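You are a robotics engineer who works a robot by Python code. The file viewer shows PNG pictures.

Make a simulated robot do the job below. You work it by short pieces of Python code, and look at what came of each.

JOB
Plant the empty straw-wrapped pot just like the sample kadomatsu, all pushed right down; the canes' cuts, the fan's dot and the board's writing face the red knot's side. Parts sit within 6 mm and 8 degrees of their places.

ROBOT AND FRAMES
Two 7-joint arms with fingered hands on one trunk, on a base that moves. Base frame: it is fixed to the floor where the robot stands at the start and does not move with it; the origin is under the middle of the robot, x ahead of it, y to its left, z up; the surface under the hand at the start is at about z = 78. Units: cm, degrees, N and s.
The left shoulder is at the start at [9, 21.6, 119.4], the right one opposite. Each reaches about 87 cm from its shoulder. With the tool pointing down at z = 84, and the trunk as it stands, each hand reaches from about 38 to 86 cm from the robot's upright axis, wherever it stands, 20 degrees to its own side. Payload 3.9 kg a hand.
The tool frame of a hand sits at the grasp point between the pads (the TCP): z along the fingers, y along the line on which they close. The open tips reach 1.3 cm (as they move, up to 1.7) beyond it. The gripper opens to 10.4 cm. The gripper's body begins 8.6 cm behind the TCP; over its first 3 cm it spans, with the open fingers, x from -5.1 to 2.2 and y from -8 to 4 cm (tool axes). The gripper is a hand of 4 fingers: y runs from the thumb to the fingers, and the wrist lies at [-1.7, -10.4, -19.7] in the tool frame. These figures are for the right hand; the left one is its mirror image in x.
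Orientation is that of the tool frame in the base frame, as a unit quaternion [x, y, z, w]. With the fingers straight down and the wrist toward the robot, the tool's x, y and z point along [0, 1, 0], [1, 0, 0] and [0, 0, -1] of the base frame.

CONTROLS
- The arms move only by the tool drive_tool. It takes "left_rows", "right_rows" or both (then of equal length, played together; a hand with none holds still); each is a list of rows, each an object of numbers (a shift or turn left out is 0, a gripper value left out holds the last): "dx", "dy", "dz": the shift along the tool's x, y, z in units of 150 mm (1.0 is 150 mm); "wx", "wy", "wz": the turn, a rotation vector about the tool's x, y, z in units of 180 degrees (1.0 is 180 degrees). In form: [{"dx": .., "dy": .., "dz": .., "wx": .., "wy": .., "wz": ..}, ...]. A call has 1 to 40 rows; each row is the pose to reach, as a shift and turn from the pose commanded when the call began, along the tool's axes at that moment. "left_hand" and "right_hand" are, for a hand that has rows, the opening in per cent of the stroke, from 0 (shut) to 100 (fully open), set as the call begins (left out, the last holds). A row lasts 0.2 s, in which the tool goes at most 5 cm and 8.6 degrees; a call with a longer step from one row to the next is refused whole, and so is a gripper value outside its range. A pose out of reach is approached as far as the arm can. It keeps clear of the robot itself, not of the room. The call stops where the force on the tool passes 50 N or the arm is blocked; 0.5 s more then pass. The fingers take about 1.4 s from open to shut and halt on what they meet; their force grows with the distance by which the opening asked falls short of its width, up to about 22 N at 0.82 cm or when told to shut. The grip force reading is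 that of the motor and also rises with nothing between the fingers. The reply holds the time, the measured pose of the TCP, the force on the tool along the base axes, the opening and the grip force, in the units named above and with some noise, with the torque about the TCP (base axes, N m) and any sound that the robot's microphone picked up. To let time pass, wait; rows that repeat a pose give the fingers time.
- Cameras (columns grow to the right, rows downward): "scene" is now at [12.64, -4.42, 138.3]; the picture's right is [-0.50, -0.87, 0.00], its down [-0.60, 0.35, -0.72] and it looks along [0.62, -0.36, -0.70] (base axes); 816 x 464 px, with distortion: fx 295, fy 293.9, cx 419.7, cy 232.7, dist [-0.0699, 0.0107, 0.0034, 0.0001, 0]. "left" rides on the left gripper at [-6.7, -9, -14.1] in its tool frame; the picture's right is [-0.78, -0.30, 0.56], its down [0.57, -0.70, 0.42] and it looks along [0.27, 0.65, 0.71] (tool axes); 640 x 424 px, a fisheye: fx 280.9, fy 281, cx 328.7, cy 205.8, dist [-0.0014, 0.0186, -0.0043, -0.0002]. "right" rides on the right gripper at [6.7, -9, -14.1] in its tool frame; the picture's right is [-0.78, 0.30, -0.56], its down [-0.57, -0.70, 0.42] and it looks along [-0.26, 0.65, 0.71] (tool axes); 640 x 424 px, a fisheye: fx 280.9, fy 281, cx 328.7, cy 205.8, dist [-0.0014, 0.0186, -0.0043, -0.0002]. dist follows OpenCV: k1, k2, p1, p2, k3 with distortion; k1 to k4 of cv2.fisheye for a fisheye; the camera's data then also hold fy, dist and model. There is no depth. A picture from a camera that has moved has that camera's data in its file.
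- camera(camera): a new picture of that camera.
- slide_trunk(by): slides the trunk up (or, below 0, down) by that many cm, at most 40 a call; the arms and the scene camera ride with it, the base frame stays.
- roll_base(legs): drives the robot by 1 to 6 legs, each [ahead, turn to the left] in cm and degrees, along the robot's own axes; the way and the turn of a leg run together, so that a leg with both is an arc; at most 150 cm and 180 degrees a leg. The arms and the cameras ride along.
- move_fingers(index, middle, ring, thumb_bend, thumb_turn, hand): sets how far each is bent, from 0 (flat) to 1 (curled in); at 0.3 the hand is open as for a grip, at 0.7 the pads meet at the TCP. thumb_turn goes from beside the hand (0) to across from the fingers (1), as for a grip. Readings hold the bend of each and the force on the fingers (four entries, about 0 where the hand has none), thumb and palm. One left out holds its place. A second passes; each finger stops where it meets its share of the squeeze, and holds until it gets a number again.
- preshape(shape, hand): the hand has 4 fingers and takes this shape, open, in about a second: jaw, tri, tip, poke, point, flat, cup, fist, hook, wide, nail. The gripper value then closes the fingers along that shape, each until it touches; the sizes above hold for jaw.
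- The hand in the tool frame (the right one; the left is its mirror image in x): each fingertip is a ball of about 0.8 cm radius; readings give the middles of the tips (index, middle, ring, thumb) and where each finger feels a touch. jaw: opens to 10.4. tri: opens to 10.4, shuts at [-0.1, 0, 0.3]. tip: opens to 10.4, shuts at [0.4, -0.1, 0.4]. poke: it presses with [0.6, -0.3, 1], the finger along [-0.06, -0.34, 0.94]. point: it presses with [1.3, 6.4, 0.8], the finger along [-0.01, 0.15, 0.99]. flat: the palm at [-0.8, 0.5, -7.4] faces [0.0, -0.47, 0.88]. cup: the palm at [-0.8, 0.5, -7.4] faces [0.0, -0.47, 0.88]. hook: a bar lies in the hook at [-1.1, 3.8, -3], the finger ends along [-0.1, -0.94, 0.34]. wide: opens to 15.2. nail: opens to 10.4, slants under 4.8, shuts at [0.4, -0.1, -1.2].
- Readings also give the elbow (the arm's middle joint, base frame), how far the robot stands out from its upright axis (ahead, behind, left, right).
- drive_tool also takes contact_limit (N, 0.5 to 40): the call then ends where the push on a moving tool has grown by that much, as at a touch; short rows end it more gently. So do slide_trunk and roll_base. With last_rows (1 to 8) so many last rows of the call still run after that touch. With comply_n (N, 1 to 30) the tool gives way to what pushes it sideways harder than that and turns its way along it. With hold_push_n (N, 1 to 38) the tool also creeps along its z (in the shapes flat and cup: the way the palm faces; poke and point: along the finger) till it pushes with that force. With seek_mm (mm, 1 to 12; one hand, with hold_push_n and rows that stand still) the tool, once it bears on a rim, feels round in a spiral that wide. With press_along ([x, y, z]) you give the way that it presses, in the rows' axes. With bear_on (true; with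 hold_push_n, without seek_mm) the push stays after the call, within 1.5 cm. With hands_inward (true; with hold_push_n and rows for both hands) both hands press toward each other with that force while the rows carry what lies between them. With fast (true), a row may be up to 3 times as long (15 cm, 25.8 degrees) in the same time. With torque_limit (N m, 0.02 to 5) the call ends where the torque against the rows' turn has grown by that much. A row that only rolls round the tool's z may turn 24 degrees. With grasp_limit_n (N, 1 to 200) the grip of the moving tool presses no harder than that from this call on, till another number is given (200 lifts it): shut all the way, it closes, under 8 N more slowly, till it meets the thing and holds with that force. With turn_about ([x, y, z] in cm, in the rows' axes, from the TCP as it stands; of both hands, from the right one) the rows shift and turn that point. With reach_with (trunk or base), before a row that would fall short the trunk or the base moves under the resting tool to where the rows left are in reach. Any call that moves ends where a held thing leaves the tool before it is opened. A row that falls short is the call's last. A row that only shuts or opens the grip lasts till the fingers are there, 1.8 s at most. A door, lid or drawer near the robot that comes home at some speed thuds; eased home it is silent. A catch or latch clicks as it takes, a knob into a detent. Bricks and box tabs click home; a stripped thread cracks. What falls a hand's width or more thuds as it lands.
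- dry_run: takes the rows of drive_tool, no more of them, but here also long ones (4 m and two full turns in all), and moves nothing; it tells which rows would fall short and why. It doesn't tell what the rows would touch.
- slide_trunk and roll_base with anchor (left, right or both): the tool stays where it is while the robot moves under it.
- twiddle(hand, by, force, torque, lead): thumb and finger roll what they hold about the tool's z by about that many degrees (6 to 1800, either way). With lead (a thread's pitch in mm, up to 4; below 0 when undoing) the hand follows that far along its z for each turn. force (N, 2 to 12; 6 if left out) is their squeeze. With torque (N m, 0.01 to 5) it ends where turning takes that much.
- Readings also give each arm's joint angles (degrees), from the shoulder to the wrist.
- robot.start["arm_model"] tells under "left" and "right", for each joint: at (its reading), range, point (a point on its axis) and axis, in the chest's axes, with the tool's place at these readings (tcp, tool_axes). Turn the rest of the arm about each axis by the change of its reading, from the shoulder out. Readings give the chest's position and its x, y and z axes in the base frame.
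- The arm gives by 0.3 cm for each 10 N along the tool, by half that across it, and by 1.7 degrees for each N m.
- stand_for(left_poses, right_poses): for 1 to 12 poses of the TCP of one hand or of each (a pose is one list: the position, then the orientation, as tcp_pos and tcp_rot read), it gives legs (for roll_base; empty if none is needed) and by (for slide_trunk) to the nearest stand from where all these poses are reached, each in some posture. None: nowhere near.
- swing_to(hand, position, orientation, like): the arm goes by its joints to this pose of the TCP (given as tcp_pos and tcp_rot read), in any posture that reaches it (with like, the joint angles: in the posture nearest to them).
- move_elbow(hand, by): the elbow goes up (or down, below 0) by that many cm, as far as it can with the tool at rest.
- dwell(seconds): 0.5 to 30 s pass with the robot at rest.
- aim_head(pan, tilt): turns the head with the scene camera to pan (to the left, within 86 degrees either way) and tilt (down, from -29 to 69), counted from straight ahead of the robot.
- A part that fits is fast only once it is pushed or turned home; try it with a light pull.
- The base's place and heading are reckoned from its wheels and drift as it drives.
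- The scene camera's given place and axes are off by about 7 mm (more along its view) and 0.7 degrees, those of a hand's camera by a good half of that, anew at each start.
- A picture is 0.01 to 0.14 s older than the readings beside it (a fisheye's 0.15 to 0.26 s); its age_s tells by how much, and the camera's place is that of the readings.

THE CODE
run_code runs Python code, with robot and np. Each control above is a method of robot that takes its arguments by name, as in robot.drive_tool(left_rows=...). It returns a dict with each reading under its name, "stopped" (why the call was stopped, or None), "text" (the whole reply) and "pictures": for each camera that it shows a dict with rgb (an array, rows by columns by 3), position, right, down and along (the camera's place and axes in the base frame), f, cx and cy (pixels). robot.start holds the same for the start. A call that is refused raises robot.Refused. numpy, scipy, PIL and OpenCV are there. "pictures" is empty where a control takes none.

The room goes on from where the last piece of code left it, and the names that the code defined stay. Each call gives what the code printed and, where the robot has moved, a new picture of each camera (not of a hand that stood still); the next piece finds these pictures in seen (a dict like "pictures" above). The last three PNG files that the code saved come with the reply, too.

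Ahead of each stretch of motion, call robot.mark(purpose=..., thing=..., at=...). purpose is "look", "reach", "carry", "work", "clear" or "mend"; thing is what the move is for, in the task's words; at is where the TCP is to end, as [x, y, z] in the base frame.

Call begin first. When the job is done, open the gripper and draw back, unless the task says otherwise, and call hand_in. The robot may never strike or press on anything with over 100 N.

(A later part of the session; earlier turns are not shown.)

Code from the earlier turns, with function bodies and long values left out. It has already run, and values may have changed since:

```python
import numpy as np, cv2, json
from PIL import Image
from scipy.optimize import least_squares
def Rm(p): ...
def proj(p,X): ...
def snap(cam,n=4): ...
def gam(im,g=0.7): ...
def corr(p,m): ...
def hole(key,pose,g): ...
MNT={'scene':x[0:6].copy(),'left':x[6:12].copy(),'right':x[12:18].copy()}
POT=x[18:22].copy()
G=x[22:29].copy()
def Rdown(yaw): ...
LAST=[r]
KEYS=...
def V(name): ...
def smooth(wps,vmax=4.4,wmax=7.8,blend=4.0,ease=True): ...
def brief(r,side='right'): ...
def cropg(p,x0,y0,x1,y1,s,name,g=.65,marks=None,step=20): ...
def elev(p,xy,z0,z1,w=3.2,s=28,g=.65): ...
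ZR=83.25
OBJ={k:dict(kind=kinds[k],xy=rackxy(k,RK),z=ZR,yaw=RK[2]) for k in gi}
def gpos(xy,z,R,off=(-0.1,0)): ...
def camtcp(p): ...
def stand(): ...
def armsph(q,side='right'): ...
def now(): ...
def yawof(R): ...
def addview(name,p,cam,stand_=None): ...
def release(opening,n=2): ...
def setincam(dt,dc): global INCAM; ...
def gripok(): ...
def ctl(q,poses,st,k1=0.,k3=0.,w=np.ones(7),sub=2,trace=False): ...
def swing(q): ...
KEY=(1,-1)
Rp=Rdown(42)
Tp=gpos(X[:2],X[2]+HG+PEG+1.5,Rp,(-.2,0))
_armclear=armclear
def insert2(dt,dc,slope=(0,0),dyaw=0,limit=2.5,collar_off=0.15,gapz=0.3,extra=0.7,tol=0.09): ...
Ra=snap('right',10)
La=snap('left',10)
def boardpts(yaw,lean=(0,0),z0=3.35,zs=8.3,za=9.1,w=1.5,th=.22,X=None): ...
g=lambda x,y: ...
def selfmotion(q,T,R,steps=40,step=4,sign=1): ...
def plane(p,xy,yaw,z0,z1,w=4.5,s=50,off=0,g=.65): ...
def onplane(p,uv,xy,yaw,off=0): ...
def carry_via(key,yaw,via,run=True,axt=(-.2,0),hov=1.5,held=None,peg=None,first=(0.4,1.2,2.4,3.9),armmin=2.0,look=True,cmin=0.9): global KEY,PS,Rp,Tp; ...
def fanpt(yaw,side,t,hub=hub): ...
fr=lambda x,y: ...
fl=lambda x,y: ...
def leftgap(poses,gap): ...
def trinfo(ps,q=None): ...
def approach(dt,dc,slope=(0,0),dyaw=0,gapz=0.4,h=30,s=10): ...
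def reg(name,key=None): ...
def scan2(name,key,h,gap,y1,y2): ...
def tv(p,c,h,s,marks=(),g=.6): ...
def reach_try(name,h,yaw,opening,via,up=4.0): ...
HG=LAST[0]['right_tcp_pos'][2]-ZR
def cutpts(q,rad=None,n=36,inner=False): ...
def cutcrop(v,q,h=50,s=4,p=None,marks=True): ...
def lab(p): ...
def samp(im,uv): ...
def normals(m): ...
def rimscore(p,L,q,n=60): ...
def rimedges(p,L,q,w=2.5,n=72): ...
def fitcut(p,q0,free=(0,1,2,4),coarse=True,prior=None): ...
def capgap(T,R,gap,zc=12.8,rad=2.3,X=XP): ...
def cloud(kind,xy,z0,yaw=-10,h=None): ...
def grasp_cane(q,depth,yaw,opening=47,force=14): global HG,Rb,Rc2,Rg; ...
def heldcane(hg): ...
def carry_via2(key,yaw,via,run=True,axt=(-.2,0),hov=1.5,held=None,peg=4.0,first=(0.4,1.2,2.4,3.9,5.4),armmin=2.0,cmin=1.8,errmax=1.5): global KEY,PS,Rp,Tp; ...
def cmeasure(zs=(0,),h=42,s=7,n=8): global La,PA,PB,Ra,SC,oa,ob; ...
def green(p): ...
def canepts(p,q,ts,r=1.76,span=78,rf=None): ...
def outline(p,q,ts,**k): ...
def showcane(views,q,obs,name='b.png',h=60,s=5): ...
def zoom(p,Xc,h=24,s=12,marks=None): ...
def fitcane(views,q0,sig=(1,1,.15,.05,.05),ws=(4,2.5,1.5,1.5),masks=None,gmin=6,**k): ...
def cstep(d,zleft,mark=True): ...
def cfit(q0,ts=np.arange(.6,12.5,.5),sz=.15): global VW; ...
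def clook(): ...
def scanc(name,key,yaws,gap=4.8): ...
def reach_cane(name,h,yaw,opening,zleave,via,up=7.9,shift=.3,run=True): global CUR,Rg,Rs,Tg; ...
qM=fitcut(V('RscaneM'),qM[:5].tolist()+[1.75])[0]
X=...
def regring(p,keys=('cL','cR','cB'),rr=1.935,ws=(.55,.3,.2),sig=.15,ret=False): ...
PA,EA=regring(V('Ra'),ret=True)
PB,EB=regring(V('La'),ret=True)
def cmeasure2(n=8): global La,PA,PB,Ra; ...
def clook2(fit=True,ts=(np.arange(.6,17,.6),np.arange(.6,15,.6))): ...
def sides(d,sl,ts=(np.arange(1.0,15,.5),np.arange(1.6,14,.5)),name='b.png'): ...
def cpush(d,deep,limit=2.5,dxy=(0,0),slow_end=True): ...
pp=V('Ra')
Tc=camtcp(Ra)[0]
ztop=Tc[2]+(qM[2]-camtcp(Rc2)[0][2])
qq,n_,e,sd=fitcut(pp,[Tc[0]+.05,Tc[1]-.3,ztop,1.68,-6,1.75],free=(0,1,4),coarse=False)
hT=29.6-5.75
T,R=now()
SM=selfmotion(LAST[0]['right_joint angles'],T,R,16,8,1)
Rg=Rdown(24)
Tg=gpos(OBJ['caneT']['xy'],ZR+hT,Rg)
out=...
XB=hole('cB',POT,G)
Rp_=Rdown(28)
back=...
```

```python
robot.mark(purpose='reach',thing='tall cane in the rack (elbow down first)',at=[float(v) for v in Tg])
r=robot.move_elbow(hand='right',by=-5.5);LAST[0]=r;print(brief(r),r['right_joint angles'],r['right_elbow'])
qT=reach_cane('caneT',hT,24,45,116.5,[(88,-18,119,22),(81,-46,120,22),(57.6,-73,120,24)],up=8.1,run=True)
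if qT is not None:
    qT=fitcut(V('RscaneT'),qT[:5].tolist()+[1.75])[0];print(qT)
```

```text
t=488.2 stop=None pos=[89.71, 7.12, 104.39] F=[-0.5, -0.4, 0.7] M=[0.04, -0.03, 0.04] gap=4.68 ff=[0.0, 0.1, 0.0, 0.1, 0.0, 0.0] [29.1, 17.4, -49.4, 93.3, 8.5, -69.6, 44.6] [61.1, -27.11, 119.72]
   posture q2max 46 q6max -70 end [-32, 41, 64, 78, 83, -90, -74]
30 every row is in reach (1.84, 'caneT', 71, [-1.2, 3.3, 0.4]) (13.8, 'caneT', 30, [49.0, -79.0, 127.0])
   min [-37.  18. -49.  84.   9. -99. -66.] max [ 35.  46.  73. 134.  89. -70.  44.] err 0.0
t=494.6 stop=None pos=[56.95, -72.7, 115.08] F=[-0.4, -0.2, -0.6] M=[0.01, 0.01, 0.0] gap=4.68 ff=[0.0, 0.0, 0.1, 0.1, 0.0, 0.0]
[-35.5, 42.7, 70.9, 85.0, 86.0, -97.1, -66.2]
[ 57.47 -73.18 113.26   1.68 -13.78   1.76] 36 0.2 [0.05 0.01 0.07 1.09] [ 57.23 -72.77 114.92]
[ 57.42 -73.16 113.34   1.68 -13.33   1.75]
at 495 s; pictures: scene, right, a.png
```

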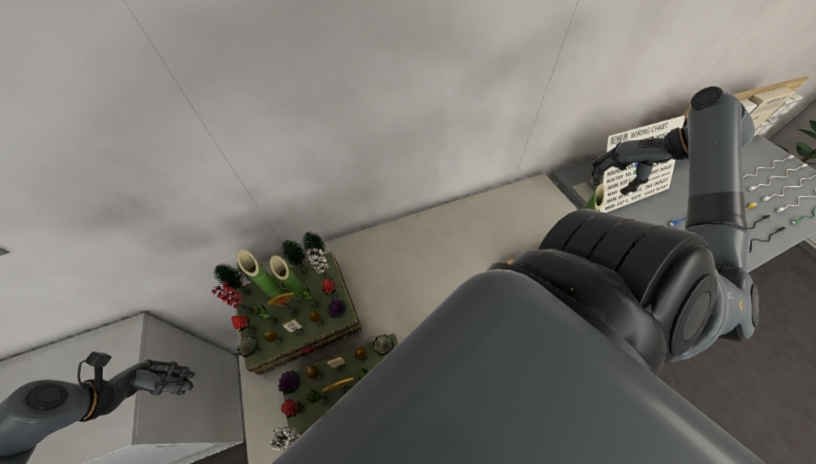

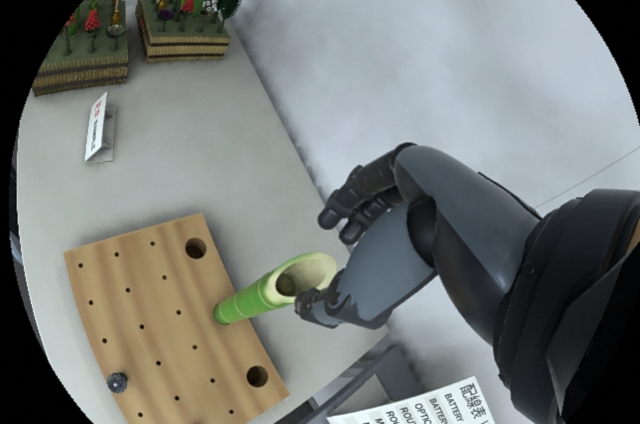

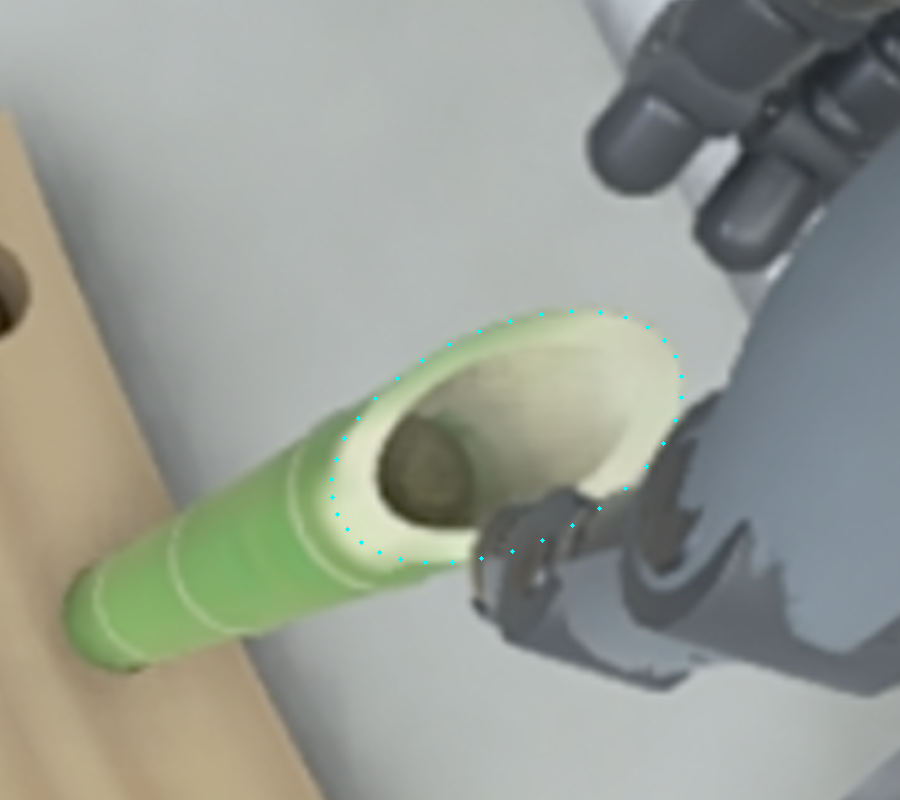

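```python
p=V('RscaneT');qT=fitcut(p,[57.6,-73.2,112.85,1.68,-12.5,1.76],free=(0,1),coarse=False)[0];print(qT)
qb,n_,e,sd,obs=fitcane([(p,np.arange(.6,21,.6))],np.r_[57.6,-73.1,ZR,0,0],sig=(1,1,.002,.004,.004),r=1.76,ws=(4,2,1.5));print(qb,n_,e)
qT[:2]=(qT[:2]*2+np.array([57.6,-73.0]))/3;print(qT)
ok=grasp_cane(qT,5.75,24,opening=48);print(ok,gripok())
for P_ in (Rb,Rc2): print(fitcut(corr(P_,MNT['right']),qT,free=(0,1,4),coarse=False),yawof(now()[1]))
```

```text
[ 57.77 -73.22 112.85   1.68 -12.5    1.76]
[ 57.87 -73.26  83.25  -0.01   0.  ] [92] 0.23
[ 57.71 -73.14 112.85   1.68 -12.5    1.76]
t=498.3 stop=None pos=[57.29, -73.04, 106.97] F=[-0.6, 0.2, 0.5] M=[0.01, 0.0, 0.01] gap=4.86 ff=[0.1, 0.0, 0.1, 0.0, 0.1, 0.1]
t=500.2 stop=None pos=[57.32, -73.06, 106.96] F=[0.1, 0.0, -0.1] M=[-0.02, -0.02, -0.02] gap=2.8 ff=[6.5, 6.7, 0.1, 0.0, 12.9, 0.0] mean [-0.01, 0.18, 0.1]
tips [[0.94, 2.06, 0.44], [-1.06, 2.12, 0.41], [-2.97, -0.59, -6.07], [0.03, -2.35, 0.29]] touch [[0.5, 1.51, 0.39], [-0.87, 1.61, 0.44], None, [-0.07, -1.74, 0.25]] HG 23.709999999999994
True True
(array([ 57.61, -73.19, 112.85,   1.68, -11.74,   1.76]), 21, 0.26, array([0.02, 0.01, 0.78])) 24.097747751432077
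(array([ 57.72, -73.3 , 112.85,   1.68, -17.76,   1.76]), 16, 0.19, array([0.02, 0.01, 0.8 ])) 24.097747751432077
at 500 s; pictures: scene, right, a.png
```

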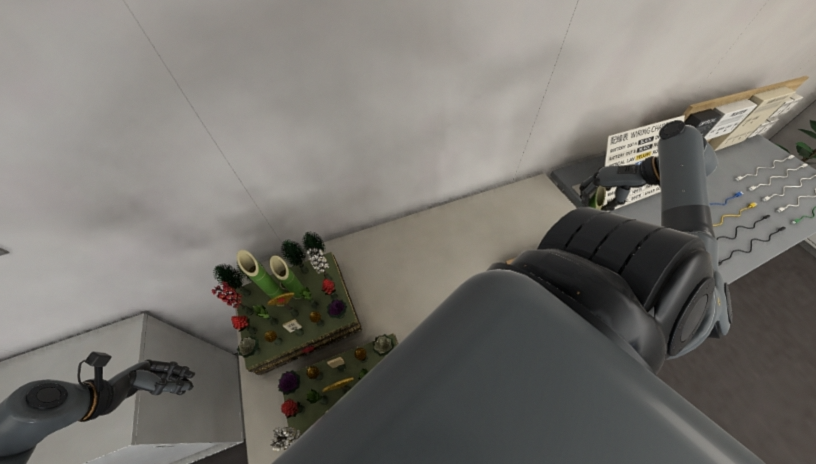

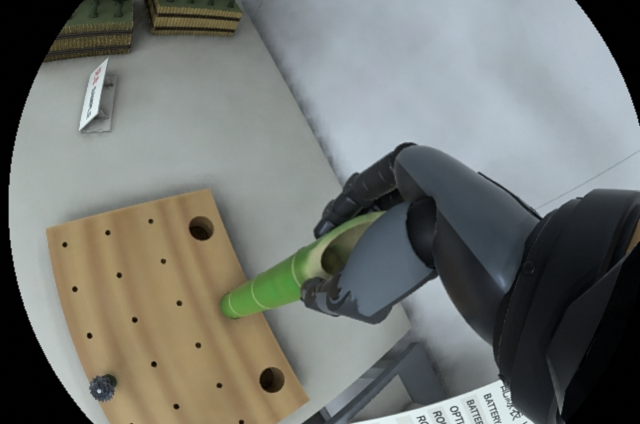

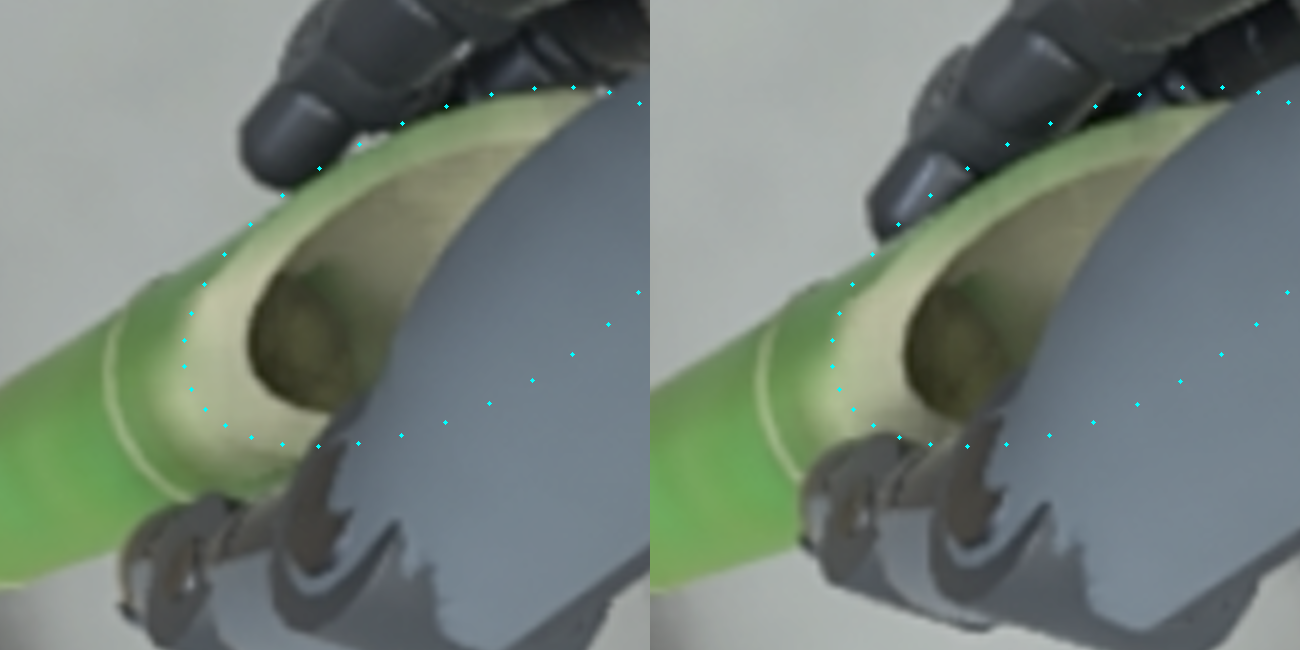

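```python
def fitinner(p,q0,ri=1.28,free=(0,1,2,4),zs=(7.5,14),show=None,sig=(.3,.3,.15,.1,20,.1),poly=None):
    L=cv2.GaussianBlur(cv2.cvtColor(gam(p['rgb'],.8),cv2.COLOR_RGB2LAB).astype(np.float32),(0,0),.55);q=np.array(q0,float);qs=q.copy();fr_=list(free);ts=np.arange(0,zs[1]-zs[0],.35)
    def model(q):
        mi=proj(p,cutpts(q,rad=ri,n=90));mo,No=outline(p,np.r_[q[0],q[1],q[2]-zs[1],0,0],ts,r=1.76,span=6);k=2*len(ts);return np.r_[mi,mo[:k]],np.r_[normals(mi),No[:k]]
    for w in (5,3,2,1.5):
        m,N=model(q);tt=np.arange(-w-1,w+1.01,.125);S=samp(L,m[:,None]+N[:,None]*tt[None,:,None]);t2=(tt[8:]+tt[:-8])/2
        g=np.linalg.norm(S[:,:-8]-S[:,8:],axis=2);g[:90]=S[:90,8:,0]-S[:90,:-8,0];kk=g.argmax(1);E=m+N*t2[kk][:,None]
        ins=samp(L,(E-N*2)[None])[0];out=samp(L,(E+N*2)[None])[0];ok=(kk>0)&(kk<len(t2)-1)&(g.max(1)>4)
        ok[:90]&=(out[:90,2]>137)&(ins[:90,2]>131);ok[90:]&=(ins[90:,1]<118)&(out[90:,1]>119)
        def f(x):
            qq=q.copy();qq[fr_]=x;return np.r_[((model(qq)[0]-E)*N).sum(1)[ok]/.3,((qq-qs)/sig)[fr_]]
        s=least_squares(f,q[fr_],loss='cauchy');q[fr_]=s.x
    if show is not None:
        im=cropg(p,250,190,400,320,4,None,g=.75,marks=model(q)[0])
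        for e in E[ok]: cv2.circle(im,(int(round((e[0]-250)*4)),int(round((e[1]-190)*4))),1,(255,0,0),-1)
        show.append(im)
    return q,int(ok[:90].sum()),int(ok[90:].sum()),round(float(np.median(np.abs(s.fun))*.3),2),np.sqrt(np.diag(np.linalg.inv(s.jac.T@s.jac))).round(2)
RbT,RcT=Rb,Rc2
for ri in (1.24,1.28,1.32):
    sh_=[]
    for P_ in (RbT,RcT): print(ri,fitinner(corr(P_,MNT['right']),np.r_[57.65,-73.25,qT[2:]],ri=ri,show=sh_))
    if ri==1.28: Image.fromarray(np.hstack(sh_)).save('a.png')
```

```text
1.24 (array([ 57.36, -73.14, 113.1 ,   1.68,  -6.39,   1.76]), 44, 28, 0.19, array([0.05, 0.01, 0.06, 0.92]))
1.24 (array([ 57.51, -73.33, 112.86,   1.68,  -4.8 ,   1.76]), 38, 28, 0.16, array([0.04, 0.01, 0.06, 1.13]))
1.28 (array([ 57.6 , -73.21, 112.88,   1.68,  -7.78,   1.76]), 44, 28, 0.21, array([0.05, 0.01, 0.07, 0.91]))
1.28 (array([ 57.62, -73.37, 112.83,   1.68,  -7.64,   1.76]), 37, 28, 0.19, array([0.05, 0.01, 0.07, 1.17]))
1.32 (array([ 57.64, -73.24, 112.95,   1.68, -11.56,   1.76]), 43, 28, 0.17, array([0.06, 0.01, 0.08, 0.93]))
1.32 (array([ 57.77, -73.43, 112.75,   1.68,  -9.64,   1.76]), 36, 26, 0.23, array([0.05, 0.01, 0.08, 1.17]))
at 500 s; pictures: a.png
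```

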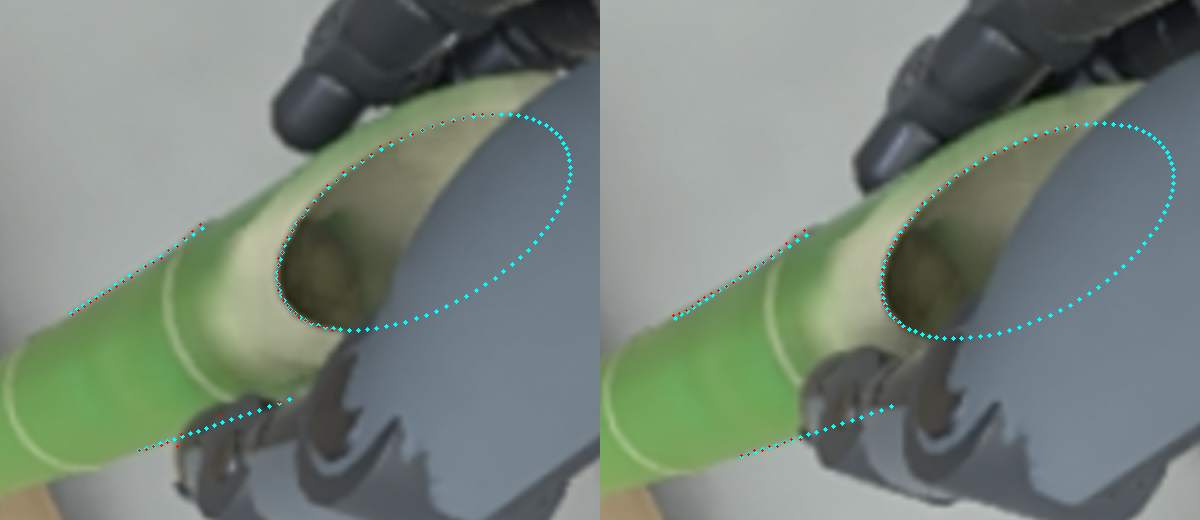

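```python
hc=heldcane(HG)
via=[115.5,(68,-62,120,26),(88,-38,128.5,27),(96.5,-16,135,27),(135,27)]
ok=carry_via2('cB',27,via,run=False,hov=1.7,held=hc,axt=(0,-.6))
print(Tp-hole('cB',POT,G))
```

```text
posture q2max 67 q6max -66 end [44, 35, -57, 98, 29, -66, 50]
[36] rows; every row is in reach | way (1.13, 'pine3', 93, [-0.2, 0.0, 21.7]) mid (3.57, 'caneS', 67, [0.8, -1.0, 27.4]) | seat (2.18, 'caneM') | arm (17.6, 'caneM', 40, [82.0, -1.0, 128.0]) 
   min [-35.  37. -53.  77.  33. -97. -74.] max [ 63.  67.  71. 124.  86. -73.  49.] err 0.0
[ 0.53  0.27 29.41]
at 500 s; pictures: scene
```

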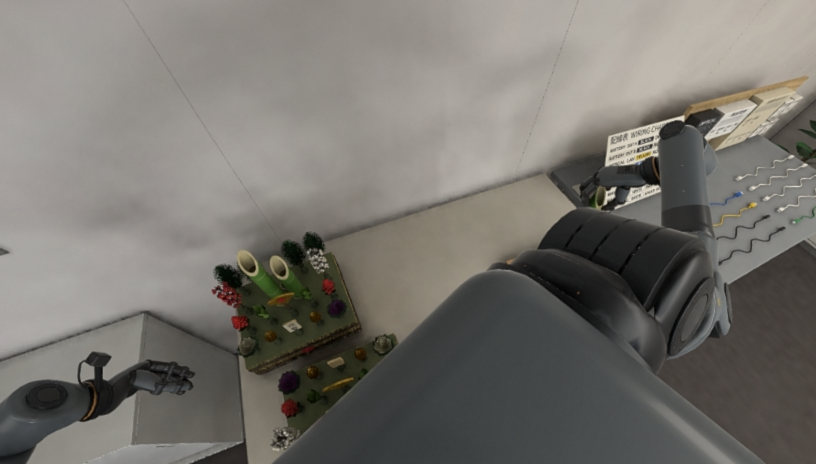

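```python
ok=carry_via2('cB',27,via,run=True,hov=1.7,held=hc,axt=(0,-.35));print(ok)
if ok:
    cmeasure2();X=hole(KEY,POT,G);print(LAST[0]['right_finger forces'])
    zf=LAST[0]['right_tcp_pos'][2]-HG-3.8;print('expected z',zf-X[2])
    a=np.linspace(0,2*np.pi,20,endpoint=False);ring=X+np.c_[1.8*np.cos(a),1.8*np.sin(a),np.zeros(20)]
    Image.fromarray(np.hstack([zoom(PA,X+[0,0,3],40,7,marks=proj(PA,ring))[0],zoom(PB,X+[0,0,3],40,7,marks=proj(PB,ring))[0]])).save('a.png')
```

```text
posture q2max 67 q6max -67 end [44, 36, -57, 99, 28, -67, 50]
[36] rows; every row is in reach | way (1.31, 'pine3', 93, [-0.2, 0.0, 21.7]) mid (3.44, 'caneS', 67, [0.8, -1.0, 27.4]) | seat (2.21, 'caneM') | arm (17.7, 'caneM', 40, [81.0, -2.0, 128.0]) 
   min [-35.  37. -53.  77.  33. -97. -74.] max [ 62.  67.  71. 124.  86. -73.  49.] err 0.0
t=507.9 stop=None pos=[94.45, 3.24, 116.4] F=[0.0, 0.7, -1.5] M=[0.01, -0.01, 0.03] gap=2.53 ff=[6.9, 7.4, 0.0, 0.0, 11.9, 0.0]
tips [[0.86, 1.91, 0.37], [-1.06, 2.12, 0.41], [-2.99, -0.39, -6.37], [0.11, -2.34, 0.27]] q [45.9, 35.4, -50.6, 103.2, 31.8, -74.5, 47.4]
True
   rings 26 res 0.024 [ 0.07  0.07  0.17 -0.01  0.08 -0.04]
   rings 48 res 0.02 [ 0.41 -0.11  0.49  0.02  0.01  0.01]
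[6.9, 7.4, 0.0, 0.0, 11.9, 0.0]
expected z 2.088456750836656
at 508 s; pictures: scene, right, a.png
```

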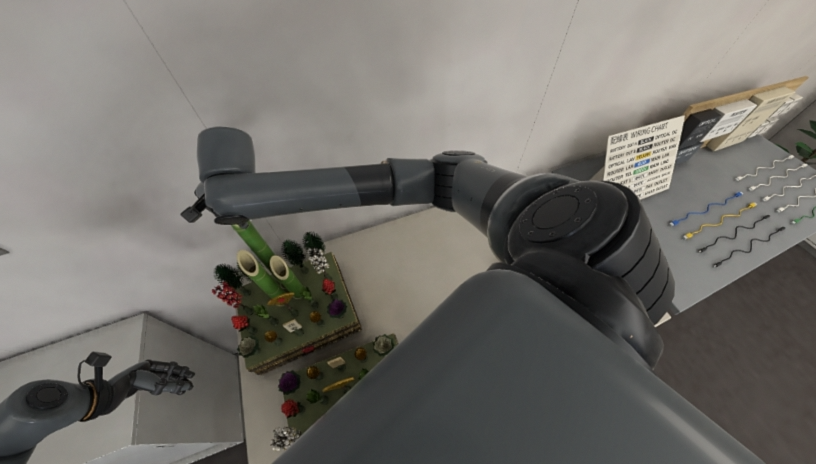

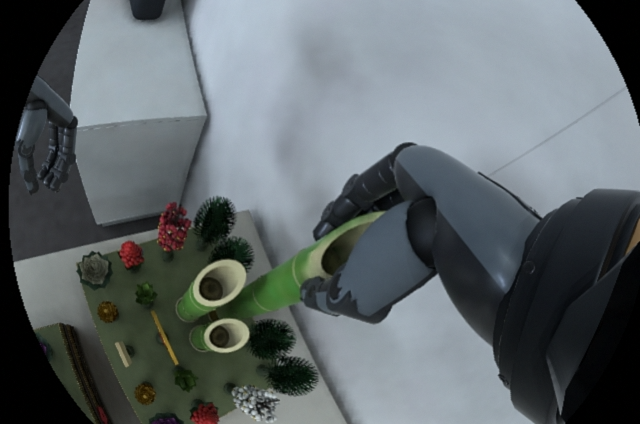

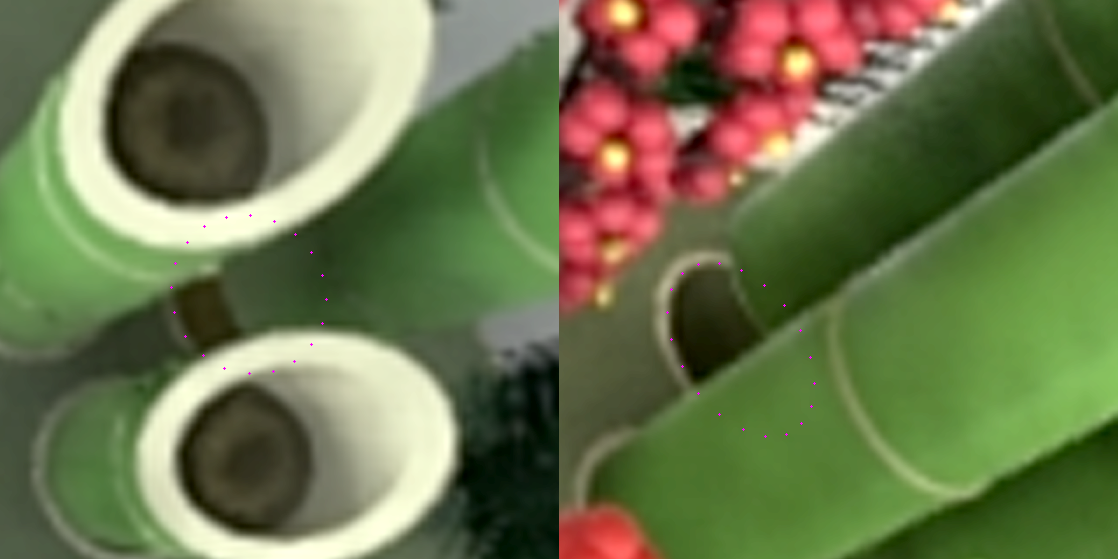

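```python
PA,EA=regring(V('Ra'),ret=True);addview('RaT',Ra,'right',1)
XL=hole('cL',POT,G);XR=hole('cR',POT,G)
qm_,n_,e,sd=fitcut(PA,[XL[0],XL[1],XL[2]+23.35,1.68,-8,1.76]);print('middle',qm_-np.r_[XL,0,0,0],n_,e,sd)
qs_,n_,e,sd=fitcut(PA,[XR[0],XR[1],XR[2]+17.4,1.68,-10,1.76]);print('short',qs_-np.r_[XR,0,0,0],n_,e,sd)
a=np.linspace(0,2*np.pi,20,endpoint=False);ci=np.c_[np.cos(a),np.sin(a),0*a]
mk=np.vstack([hole(k,POT,G)+1.935*ci for k in ('cL','cR','cB')]+[hole(k,POT,G)+.93*ci[::2] for k in KEYS if not isinstance(k,str)]+[cutpts(qm_),cutpts(qs_)])
cropg(Ra,120,235,290,400,6,'a.png',marks=proj(PA,mk))
VW=[(PA,np.arange(1,23,.6)),(PB,np.arange(.6,15,.6))]
q,n_,e,sd,obs=fitcane(VW,np.r_[X[0]+.3,X[1],zf,0,0],sig=(1,1,.3,.03,.03),r=1.76,ws=(5,3,2,1.5,1.5));print((q-np.r_[X,0,0]).round(3).tolist(),n_,e,sd);showcane(VW,q,obs)
```

```text
rings 26 res 0.024 [ 0.07  0.07  0.17 -0.01  0.08 -0.04]
middle [-0.   -0.12 23.83  1.68 -4.54  1.76] 72 0.17 [0.02 0.01 0.06 1.19]
short [  0.03   0.09  17.95   1.68 -14.12   1.76] 72 0.15 [0.02 0.01 0.08 1.47]
[0.339, -0.253, 1.751, 0.011, -0.001] [46, 9] 0.19 [0.08 0.06 0.09 0.01 0.  ]
at 508 s; pictures: a.png, b.png
```

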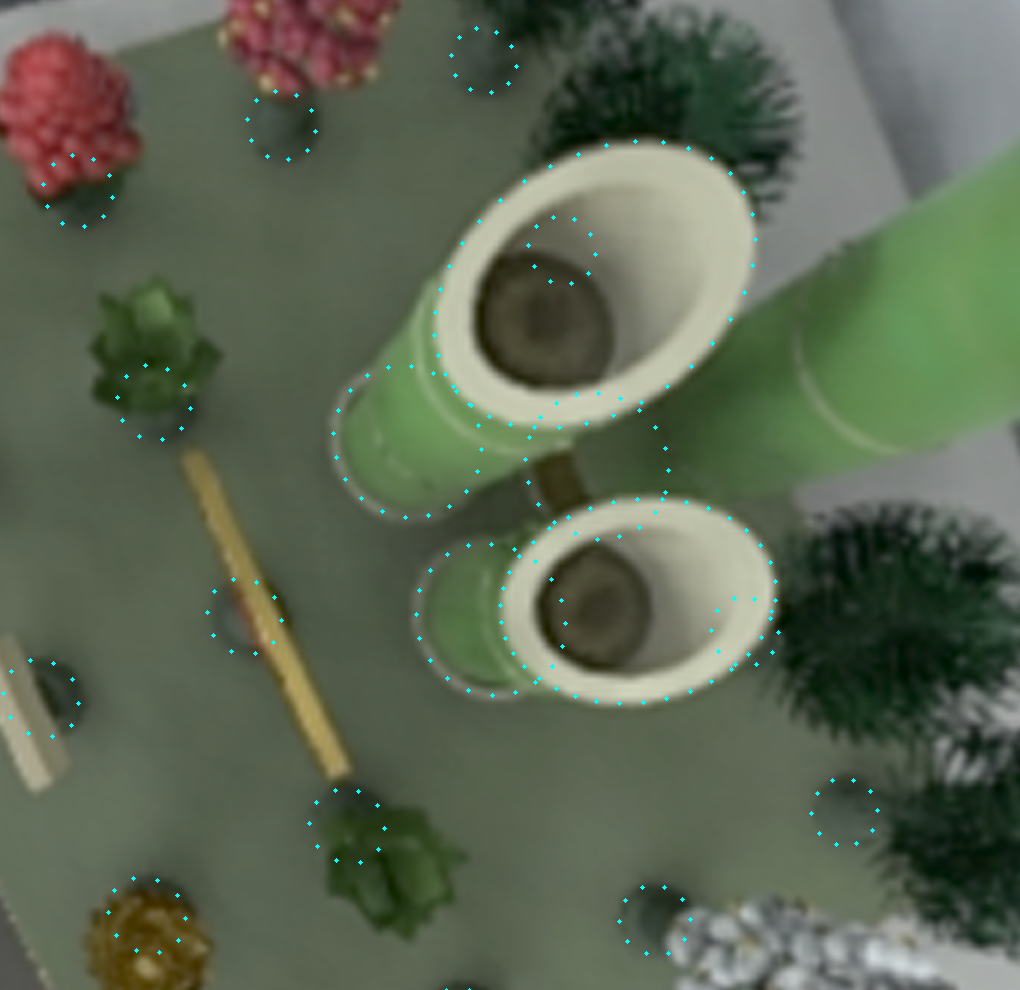

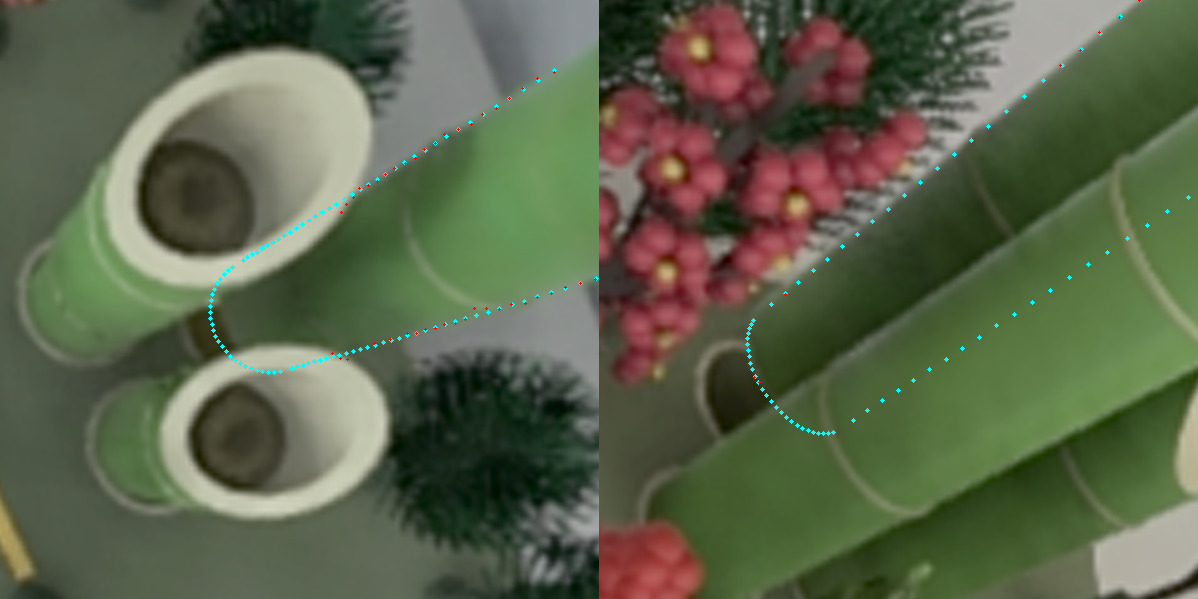

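```python
def occl(p,E,marg=2.2):
    hid=np.zeros(len(E),bool)
    for k,h in (('cL',23.45),('cR',17.45)):
        Xk=hole(k,POT,G);a=np.linspace(0,2*np.pi,24,endpoint=False);top=cutpts([Xk[0],Xk[1],Xk[2]+h,1.68,-9,1.78],n=24)
        pts=np.vstack([np.c_[top[:,:2],Xk[2]+(top[:,2]-Xk[2])*f] for f in np.linspace(0,1,8)]);hull=cv2.convexHull(proj(p,pts).astype(np.float32))
        hid|=np.array([cv2.pointPolygonTest(hull,(float(e[0]),float(e[1])),True)>-marg for e in E])
    return hid
def fitcane2(views,q0,sig=(1,1,.15,.03,.03),ws=(4,2.5,1.5,1.5),gmin=2.5,r=1.76,foot=True):
    q=np.array(q0,float);q0=q.copy();Ls=[cv2.GaussianBlur(cv2.cvtColor(gam(p['rgb'],.6),cv2.COLOR_RGB2LAB).astype(np.float32),(0,0),.6) for p,_ in views]
    for w in ws:
        obs=[]
        for (p,ts),L in zip(views,Ls):
            m,N=outline(p,q,ts,r=r);tt=np.arange(-w-1,w+1.01,.125);S=samp(L,m[:,None]+N[:,None]*tt[None,:,None]);n=len(ts);t2=(tt[8:]+tt[:-8])/2
            D=S[:,:-8]-S[:,8:];g=np.linalg.norm(D*[1,1.3,1.3],axis=2);g[2*n:]=D[2*n:,:,0]*.8-D[2*n:,:,1];kk=g.argmax(1);E=m+N*t2[kk][:,None]
            out=samp(L,(E+N*2.0)[None])[0];ins=samp(L,(E-N*2.0)[None])[0]
            ok=(kk>0)&(kk<len(t2)-1)&(g.max(1)>gmin)&(m[:,0]>2)&(m[:,0]<636)&(m[:,1]>2)&(m[:,1]<421)&~occl(p,E)&(out[:,1]<134)&(ins[:,1]<124)&(np.minimum(out[:,0],255)<235)
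            if not foot: ok[2*n:]=False
            obs.append((E,N,ok))
        def f(x): return np.concatenate([((outline(p,x,ts,r=r)[0]-E)*N).sum(1)[ok]/.35 for (p,ts),(E,N,ok) in zip(views,obs)]+[(x-q0)/np.array(sig)])
        s=least_squares(f,q,loss='cauchy');q=s.x
    return q,[(int(o[2][:2*len(v[1])].sum()),int(o[2][2*len(v[1]):].sum())) for o,v in zip(obs,views)],round(float(np.median(np.abs(s.fun))*.35),2),np.sqrt(np.diag(np.linalg.inv(s.jac.T@s.jac))).round(3),obs
Ra=snap('right',16);La=snap('left',16);addview('Ra',Ra,'right',1);addview('La',La,'left',1);PA=regring(V('Ra'));PB=regring(V('La'))
VW=[(PA,np.arange(1,23,.6)),(PB,np.arange(.6,15,.5))]
q,n_,e,sd,obs=fitcane2(VW,np.r_[X[0]+.45,X[1]-.2,zf,0,0],sig=(1,1,.25,.03,.03));print((q-np.r_[X,0,0]).round(3).tolist(),n_,e,sd);showcane(VW,q,obs)
Image.fromarray(np.hstack([zoom(PA,X+[0,0,2],marks=outline(PA,q,np.arange(.6,6,.5))[0][::2])[0],zoom(PB,X+[0,0,2],marks=outline(PB,q,np.arange(.6,6,.5))[0][::2])[0]])).save('a.png')
print('top of cane by hand',camtcp(Ra)[0]+Rp@[-.15,-.1,0]-X,'by fit',q[:2]+q[3:]*27.5-X[:2])
```

```text
rings 27 res 0.02 [ 0.08  0.07  0.17 -0.    0.07 -0.06]
   rings 48 res 0.019 [ 0.41 -0.11  0.51  0.03  0.01  0.  ]
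[0.593, -0.368, 1.581, -0.007, 0.005] [(44, 7), (28, 11)] 0.3 [0.05 0.05 0.06 0.   0.  ]
top of cane by hand [ 0.43  0.02 29.52] by fit [ 0.41 -0.22]
at 508 s; pictures: b.png, a.png
```

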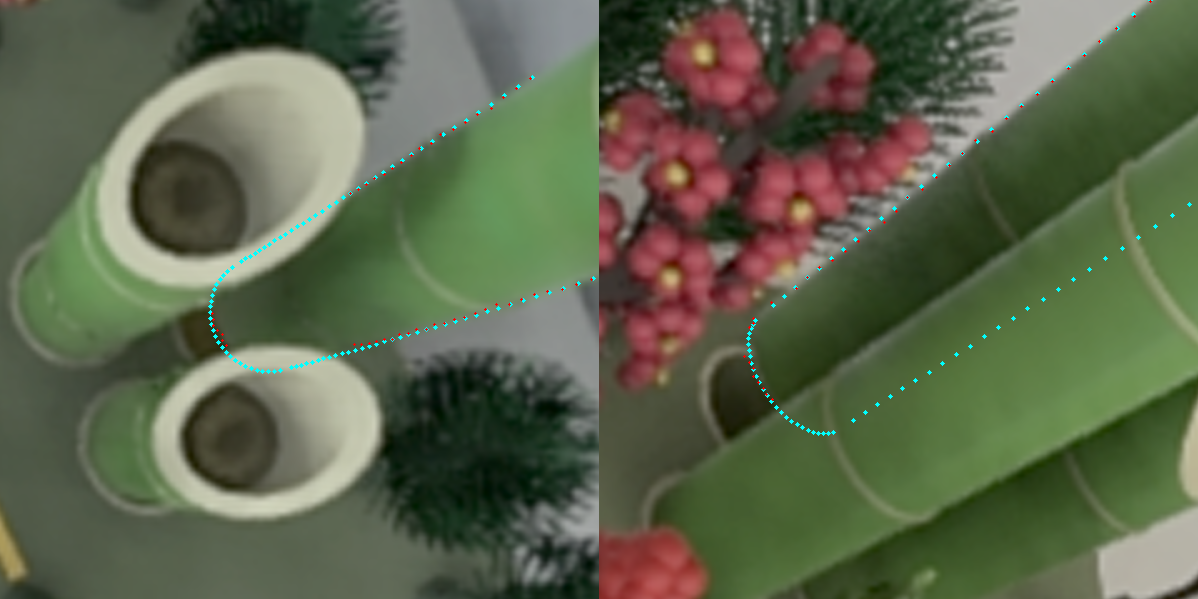

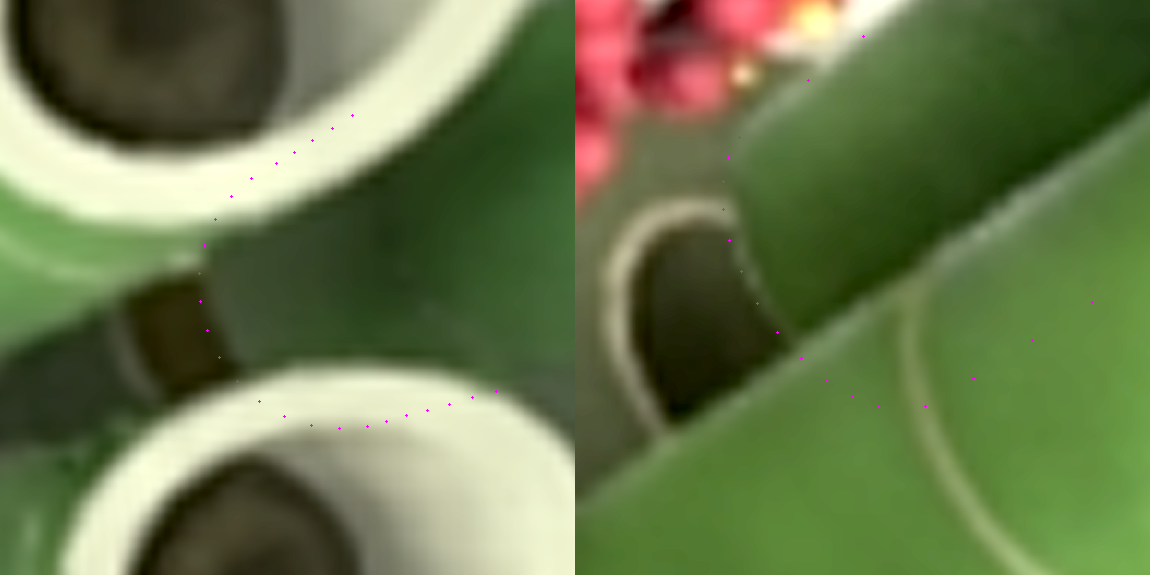

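```python
sh_=[]
Tc=camtcp(Ra)[0];dz=112.85-camtcp(RcT)[0][2];print(dz)
qi=fitinner(V('Ra'),np.r_[Tc[0]+.1,Tc[1]-.25,Tc[2]+dz,1.68,-9,1.76],ri=1.32,show=sh_);print(qi,qi[0][:3]-Tc,yawof(now()[1]))
q0_=fitinner(corr(RcT,MNT['right']),np.r_[57.7,-73.4,112.85,1.68,-11,1.76],ri=1.32,show=sh_);print(q0_,q0_[0][:3]-camtcp(RcT)[0])
Image.fromarray(np.hstack(sh_)).save('a.png')
for z in (1.6,1.8,2.0):
    for vv,nm in ((VW,'both'),(VW[:1],'right')):
        q1,n_,e,sd,o1=fitcane2(vv,np.r_[X[0]+.5,X[1]-.25,X[2]+z,0,0],sig=(1,1,.001,.03,.03));print(z,nm,(q1-np.r_[X,0,0]).round(3).tolist(),n_,e)
print(PA['position']-X,PB['position']-X)
```

```text
5.906849886628322
(array([ 94.5 ,   2.82, 122.64,   1.68,  -8.49,   1.76]), 33, 28, 0.22, array([0.05, 0.01, 0.08, 1.24])) [-0.11 -0.36  6.32] 26.838785140888177
(array([ 57.8 , -73.44, 112.69,   1.68,  -9.06,   1.76]), 36, 26, 0.23, array([0.06, 0.01, 0.08, 1.2 ])) [ 0.31 -0.33  5.75]
1.6 both [0.624, -0.355, 1.6, -0.01, 0.005] [(44, 8), (28, 11)] 0.27
1.6 right [0.738, -0.274, 1.6, -0.011, -0.0] [(45, 7)] 0.19
1.8 both [0.44, -0.182, 1.8, 0.001, -0.004] [(44, 7), (28, 10)] 0.26
1.8 right [0.675, -0.303, 1.8, -0.004, 0.001] [(46, 7)] 0.24
2.0 both [0.56, -0.362, 2.0, -0.004, 0.005] [(45, 7), (29, 2)] 0.23
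2.0 right [0.643, -0.273, 2.0, -0.003, -0.001] [(46, 7)] 0.22
[-11.     1.74  44.42] [-14.61  25.94  26.71]
at 508 s; pictures: a.png
```

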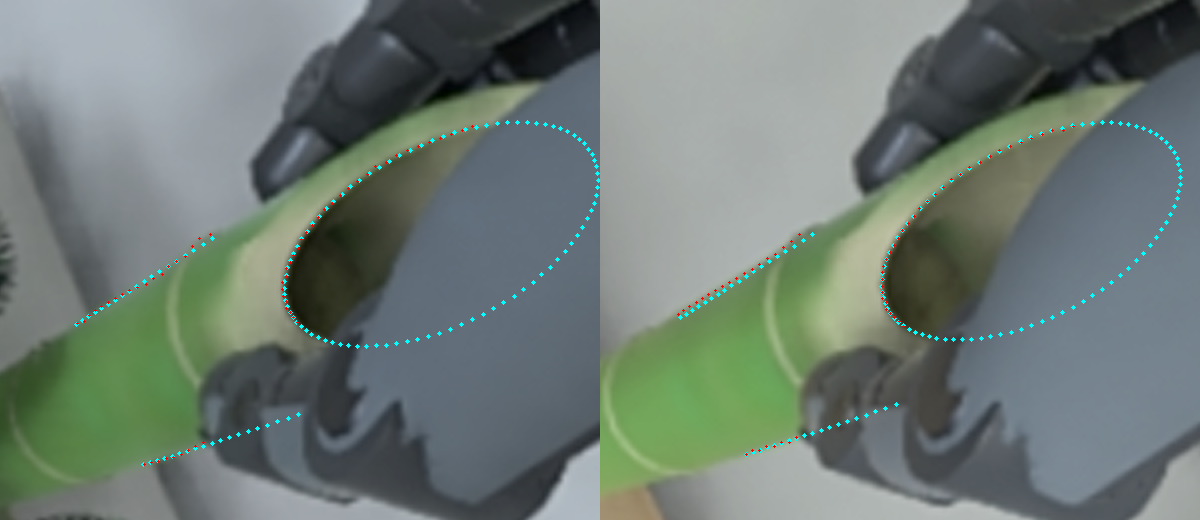

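```python
d=np.array([.61,-.29,1.72]);setincam(d,d+10*np.array([-.006,.003,1]));z_h=LAST[0]['right_tcp_pos'][2]
r=cstep(d,0.5);print(brief(r),r['stopped'])
def tlook(dz_guess):
    global VW
    cmeasure2(14);X=hole(KEY,POT,G);d,d2=[PA['position']+Rm(PA)@c-X for c in INCAM];print('tracked',d.round(3).tolist())
    VW=[(PA,np.arange(1,23,.6)),(PB,np.arange(.6,15,.5))]
    q,n_,e,sd,obs=fitcane2(VW,np.r_[X+[d[0],d[1],dz_guess],0,0],sig=(1,1,.15,.03,.03),ws=(2.5,1.5,1.5));print('both',(q-np.r_[X,0,0]).round(3).tolist(),n_,e,sd)
    q1,n_,e,sd,o1=fitcane2(VW[:1],np.r_[X+[d[0],d[1],dz_guess],0,0],sig=(1,1,.001,.03,.03),ws=(2.5,1.5,1.5));print('right',(q1-np.r_[X,0,0]).round(3).tolist(),n_,e,sd)
    showcane(VW,q,obs);qq=np.r_[X+[0,0,dz_guess],0,0];t_=np.arange(.6,6,.5)
    Image.fromarray(np.hstack([zoom(PA,X+[0,0,1],marks=outline(PA,qq,t_)[0][::2])[0],zoom(PB,X+[0,0,1],marks=outline(PB,qq,t_)[0][::2])[0]])).save('a.png');return q
q=tlook(1.72-(z_h-r['right_tcp_pos'][2]))
```

```text
t=509.0 stop=None pos=[94.11, 3.47, 115.08] F=[-0.6, -0.2, -2.0] M=[0.0, 0.0, -0.02] gap=2.53 ff=[7.1, 7.5, 0.0, 0.0, 11.9, 0.0] None
   rings 42 res 0.021 [ 0.1   0.07  0.11 -0.02  0.12 -0.02]
   rings 42 res 0.022 [ 0.37 -0.08  0.42  0.08  0.01  0.09]
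tracked [0.089, 0.04, 0.419]
both [-0.111, 0.108, 0.737, 0.006, -0.003] [(31, 5), (29, 12)] 0.31 [0.06 0.08 0.09 0.   0.  ]
right [0.252, 0.021, 0.4, -0.009, 0.0] [(29, 6)] 0.17 [0.03 0.07 0.   0.   0.  ]
at 509 s; pictures: scene, right, b.png, a.png
```

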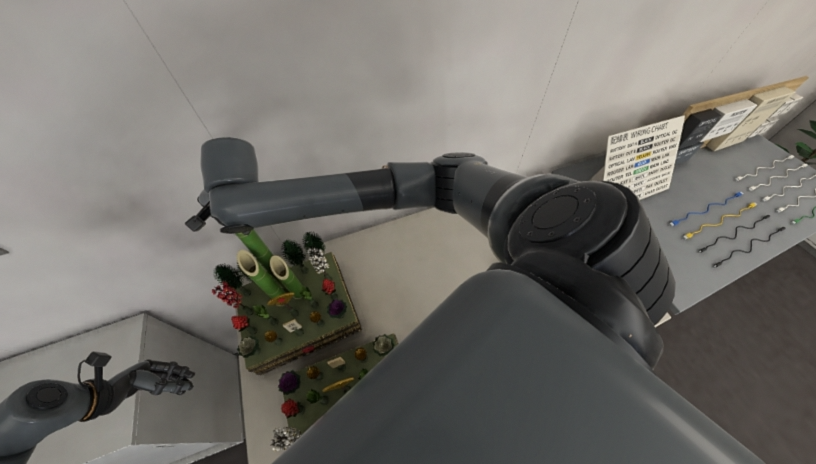

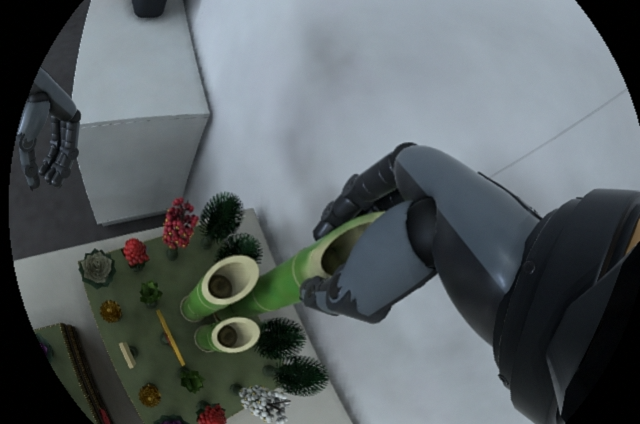

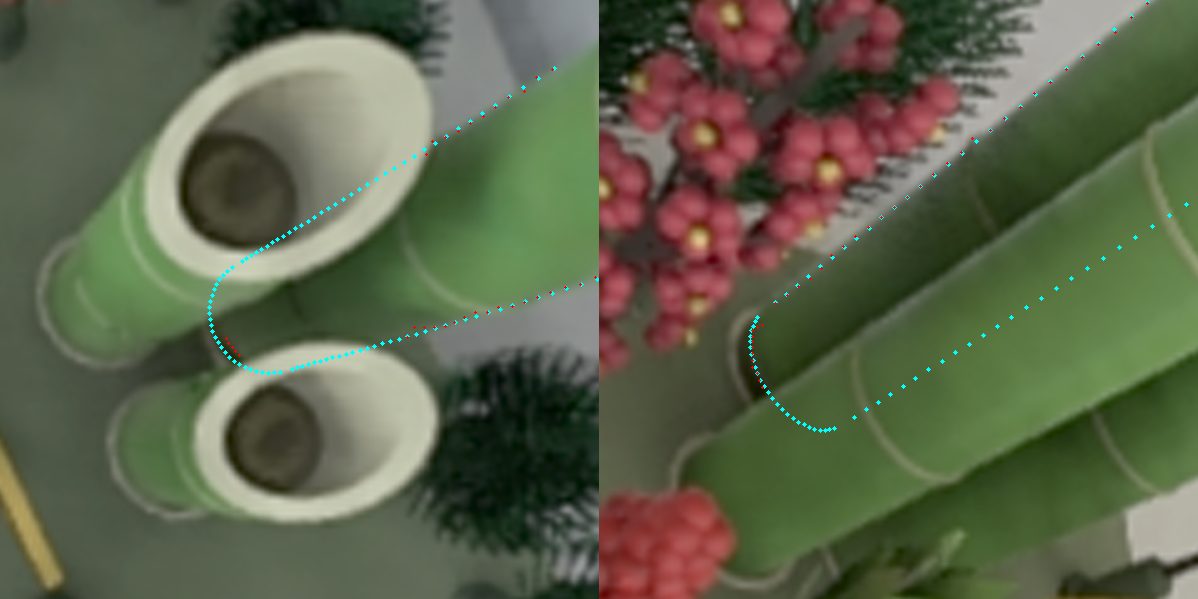

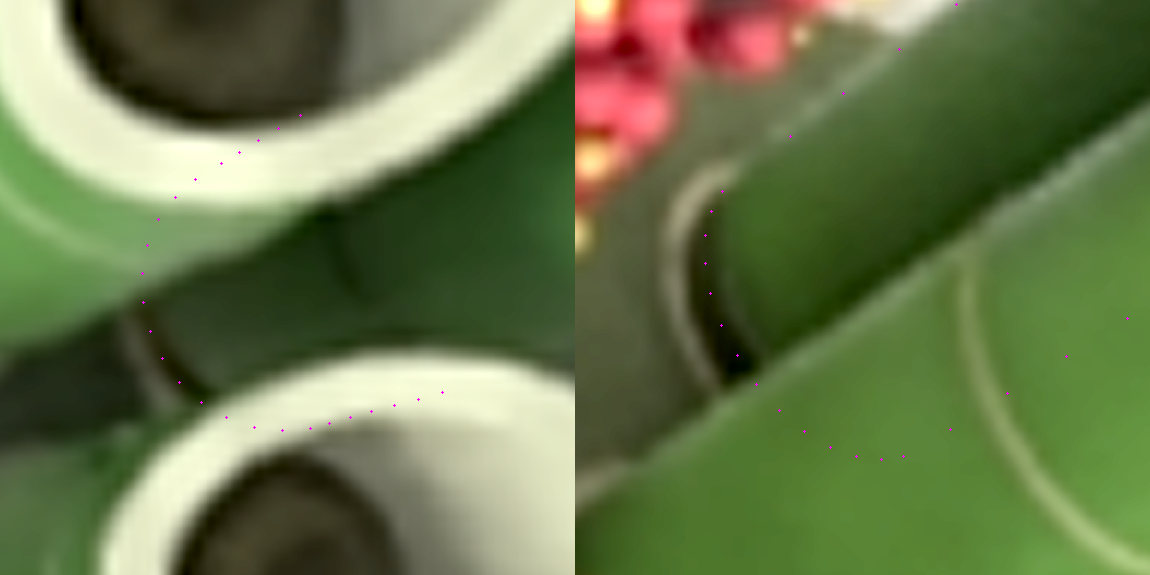

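```python
d=np.array([.07,-.03,.7]);setincam(d,d+10*np.array([0,0,1]))
r=cpush(d,4.5,dxy=(-.07,.03));cmeasure2();print([PA['position']+Rm(PA)@c-X for c in INCAM][0],LAST[0]['right_tcp_pos'][2]-POT[2],HG)
qq=np.r_[X,0,0];t_=np.arange(.6,6,.5)
Image.fromarray(np.hstack([zoom(PA,X+[0,0,1],marks=outline(PA,qq,t_)[0][::2])[0],zoom(PB,X+[0,0,1],marks=outline(PB,qq,t_)[0][::2])[0]])).save('a.png')
```

```text
t=513.8 stop=stopped in row 21 (right hand): the force on the tool changed by as much as was asked; the commanded pose now lies on the row's line, as far along as the tool got pos=[93.98, 3.47, 110.72] F=[-0.8, -0.4, -1.8] M=[0.01, -0.01, 0.01] gap=2.58 ff=[6.7, 8.2, 0.0, 0.0, 12.6, 0.0] stopped in row 21 (right hand): the force on the tool changed by as much as was asked; the commanded pose now lies on the row's line, as far along as the tool got
   rings 36 res 0.017 [ 0.03 -0.08  0.37  0.04  0.04  0.03]
   rings 43 res 0.018 [ 0.27 -0.08  0.34  0.    0.05  0.05]
[ 0.07 -0.03 -3.84] 23.91845675083664 23.709999999999994
at 514 s; pictures: scene, right, a.png
```

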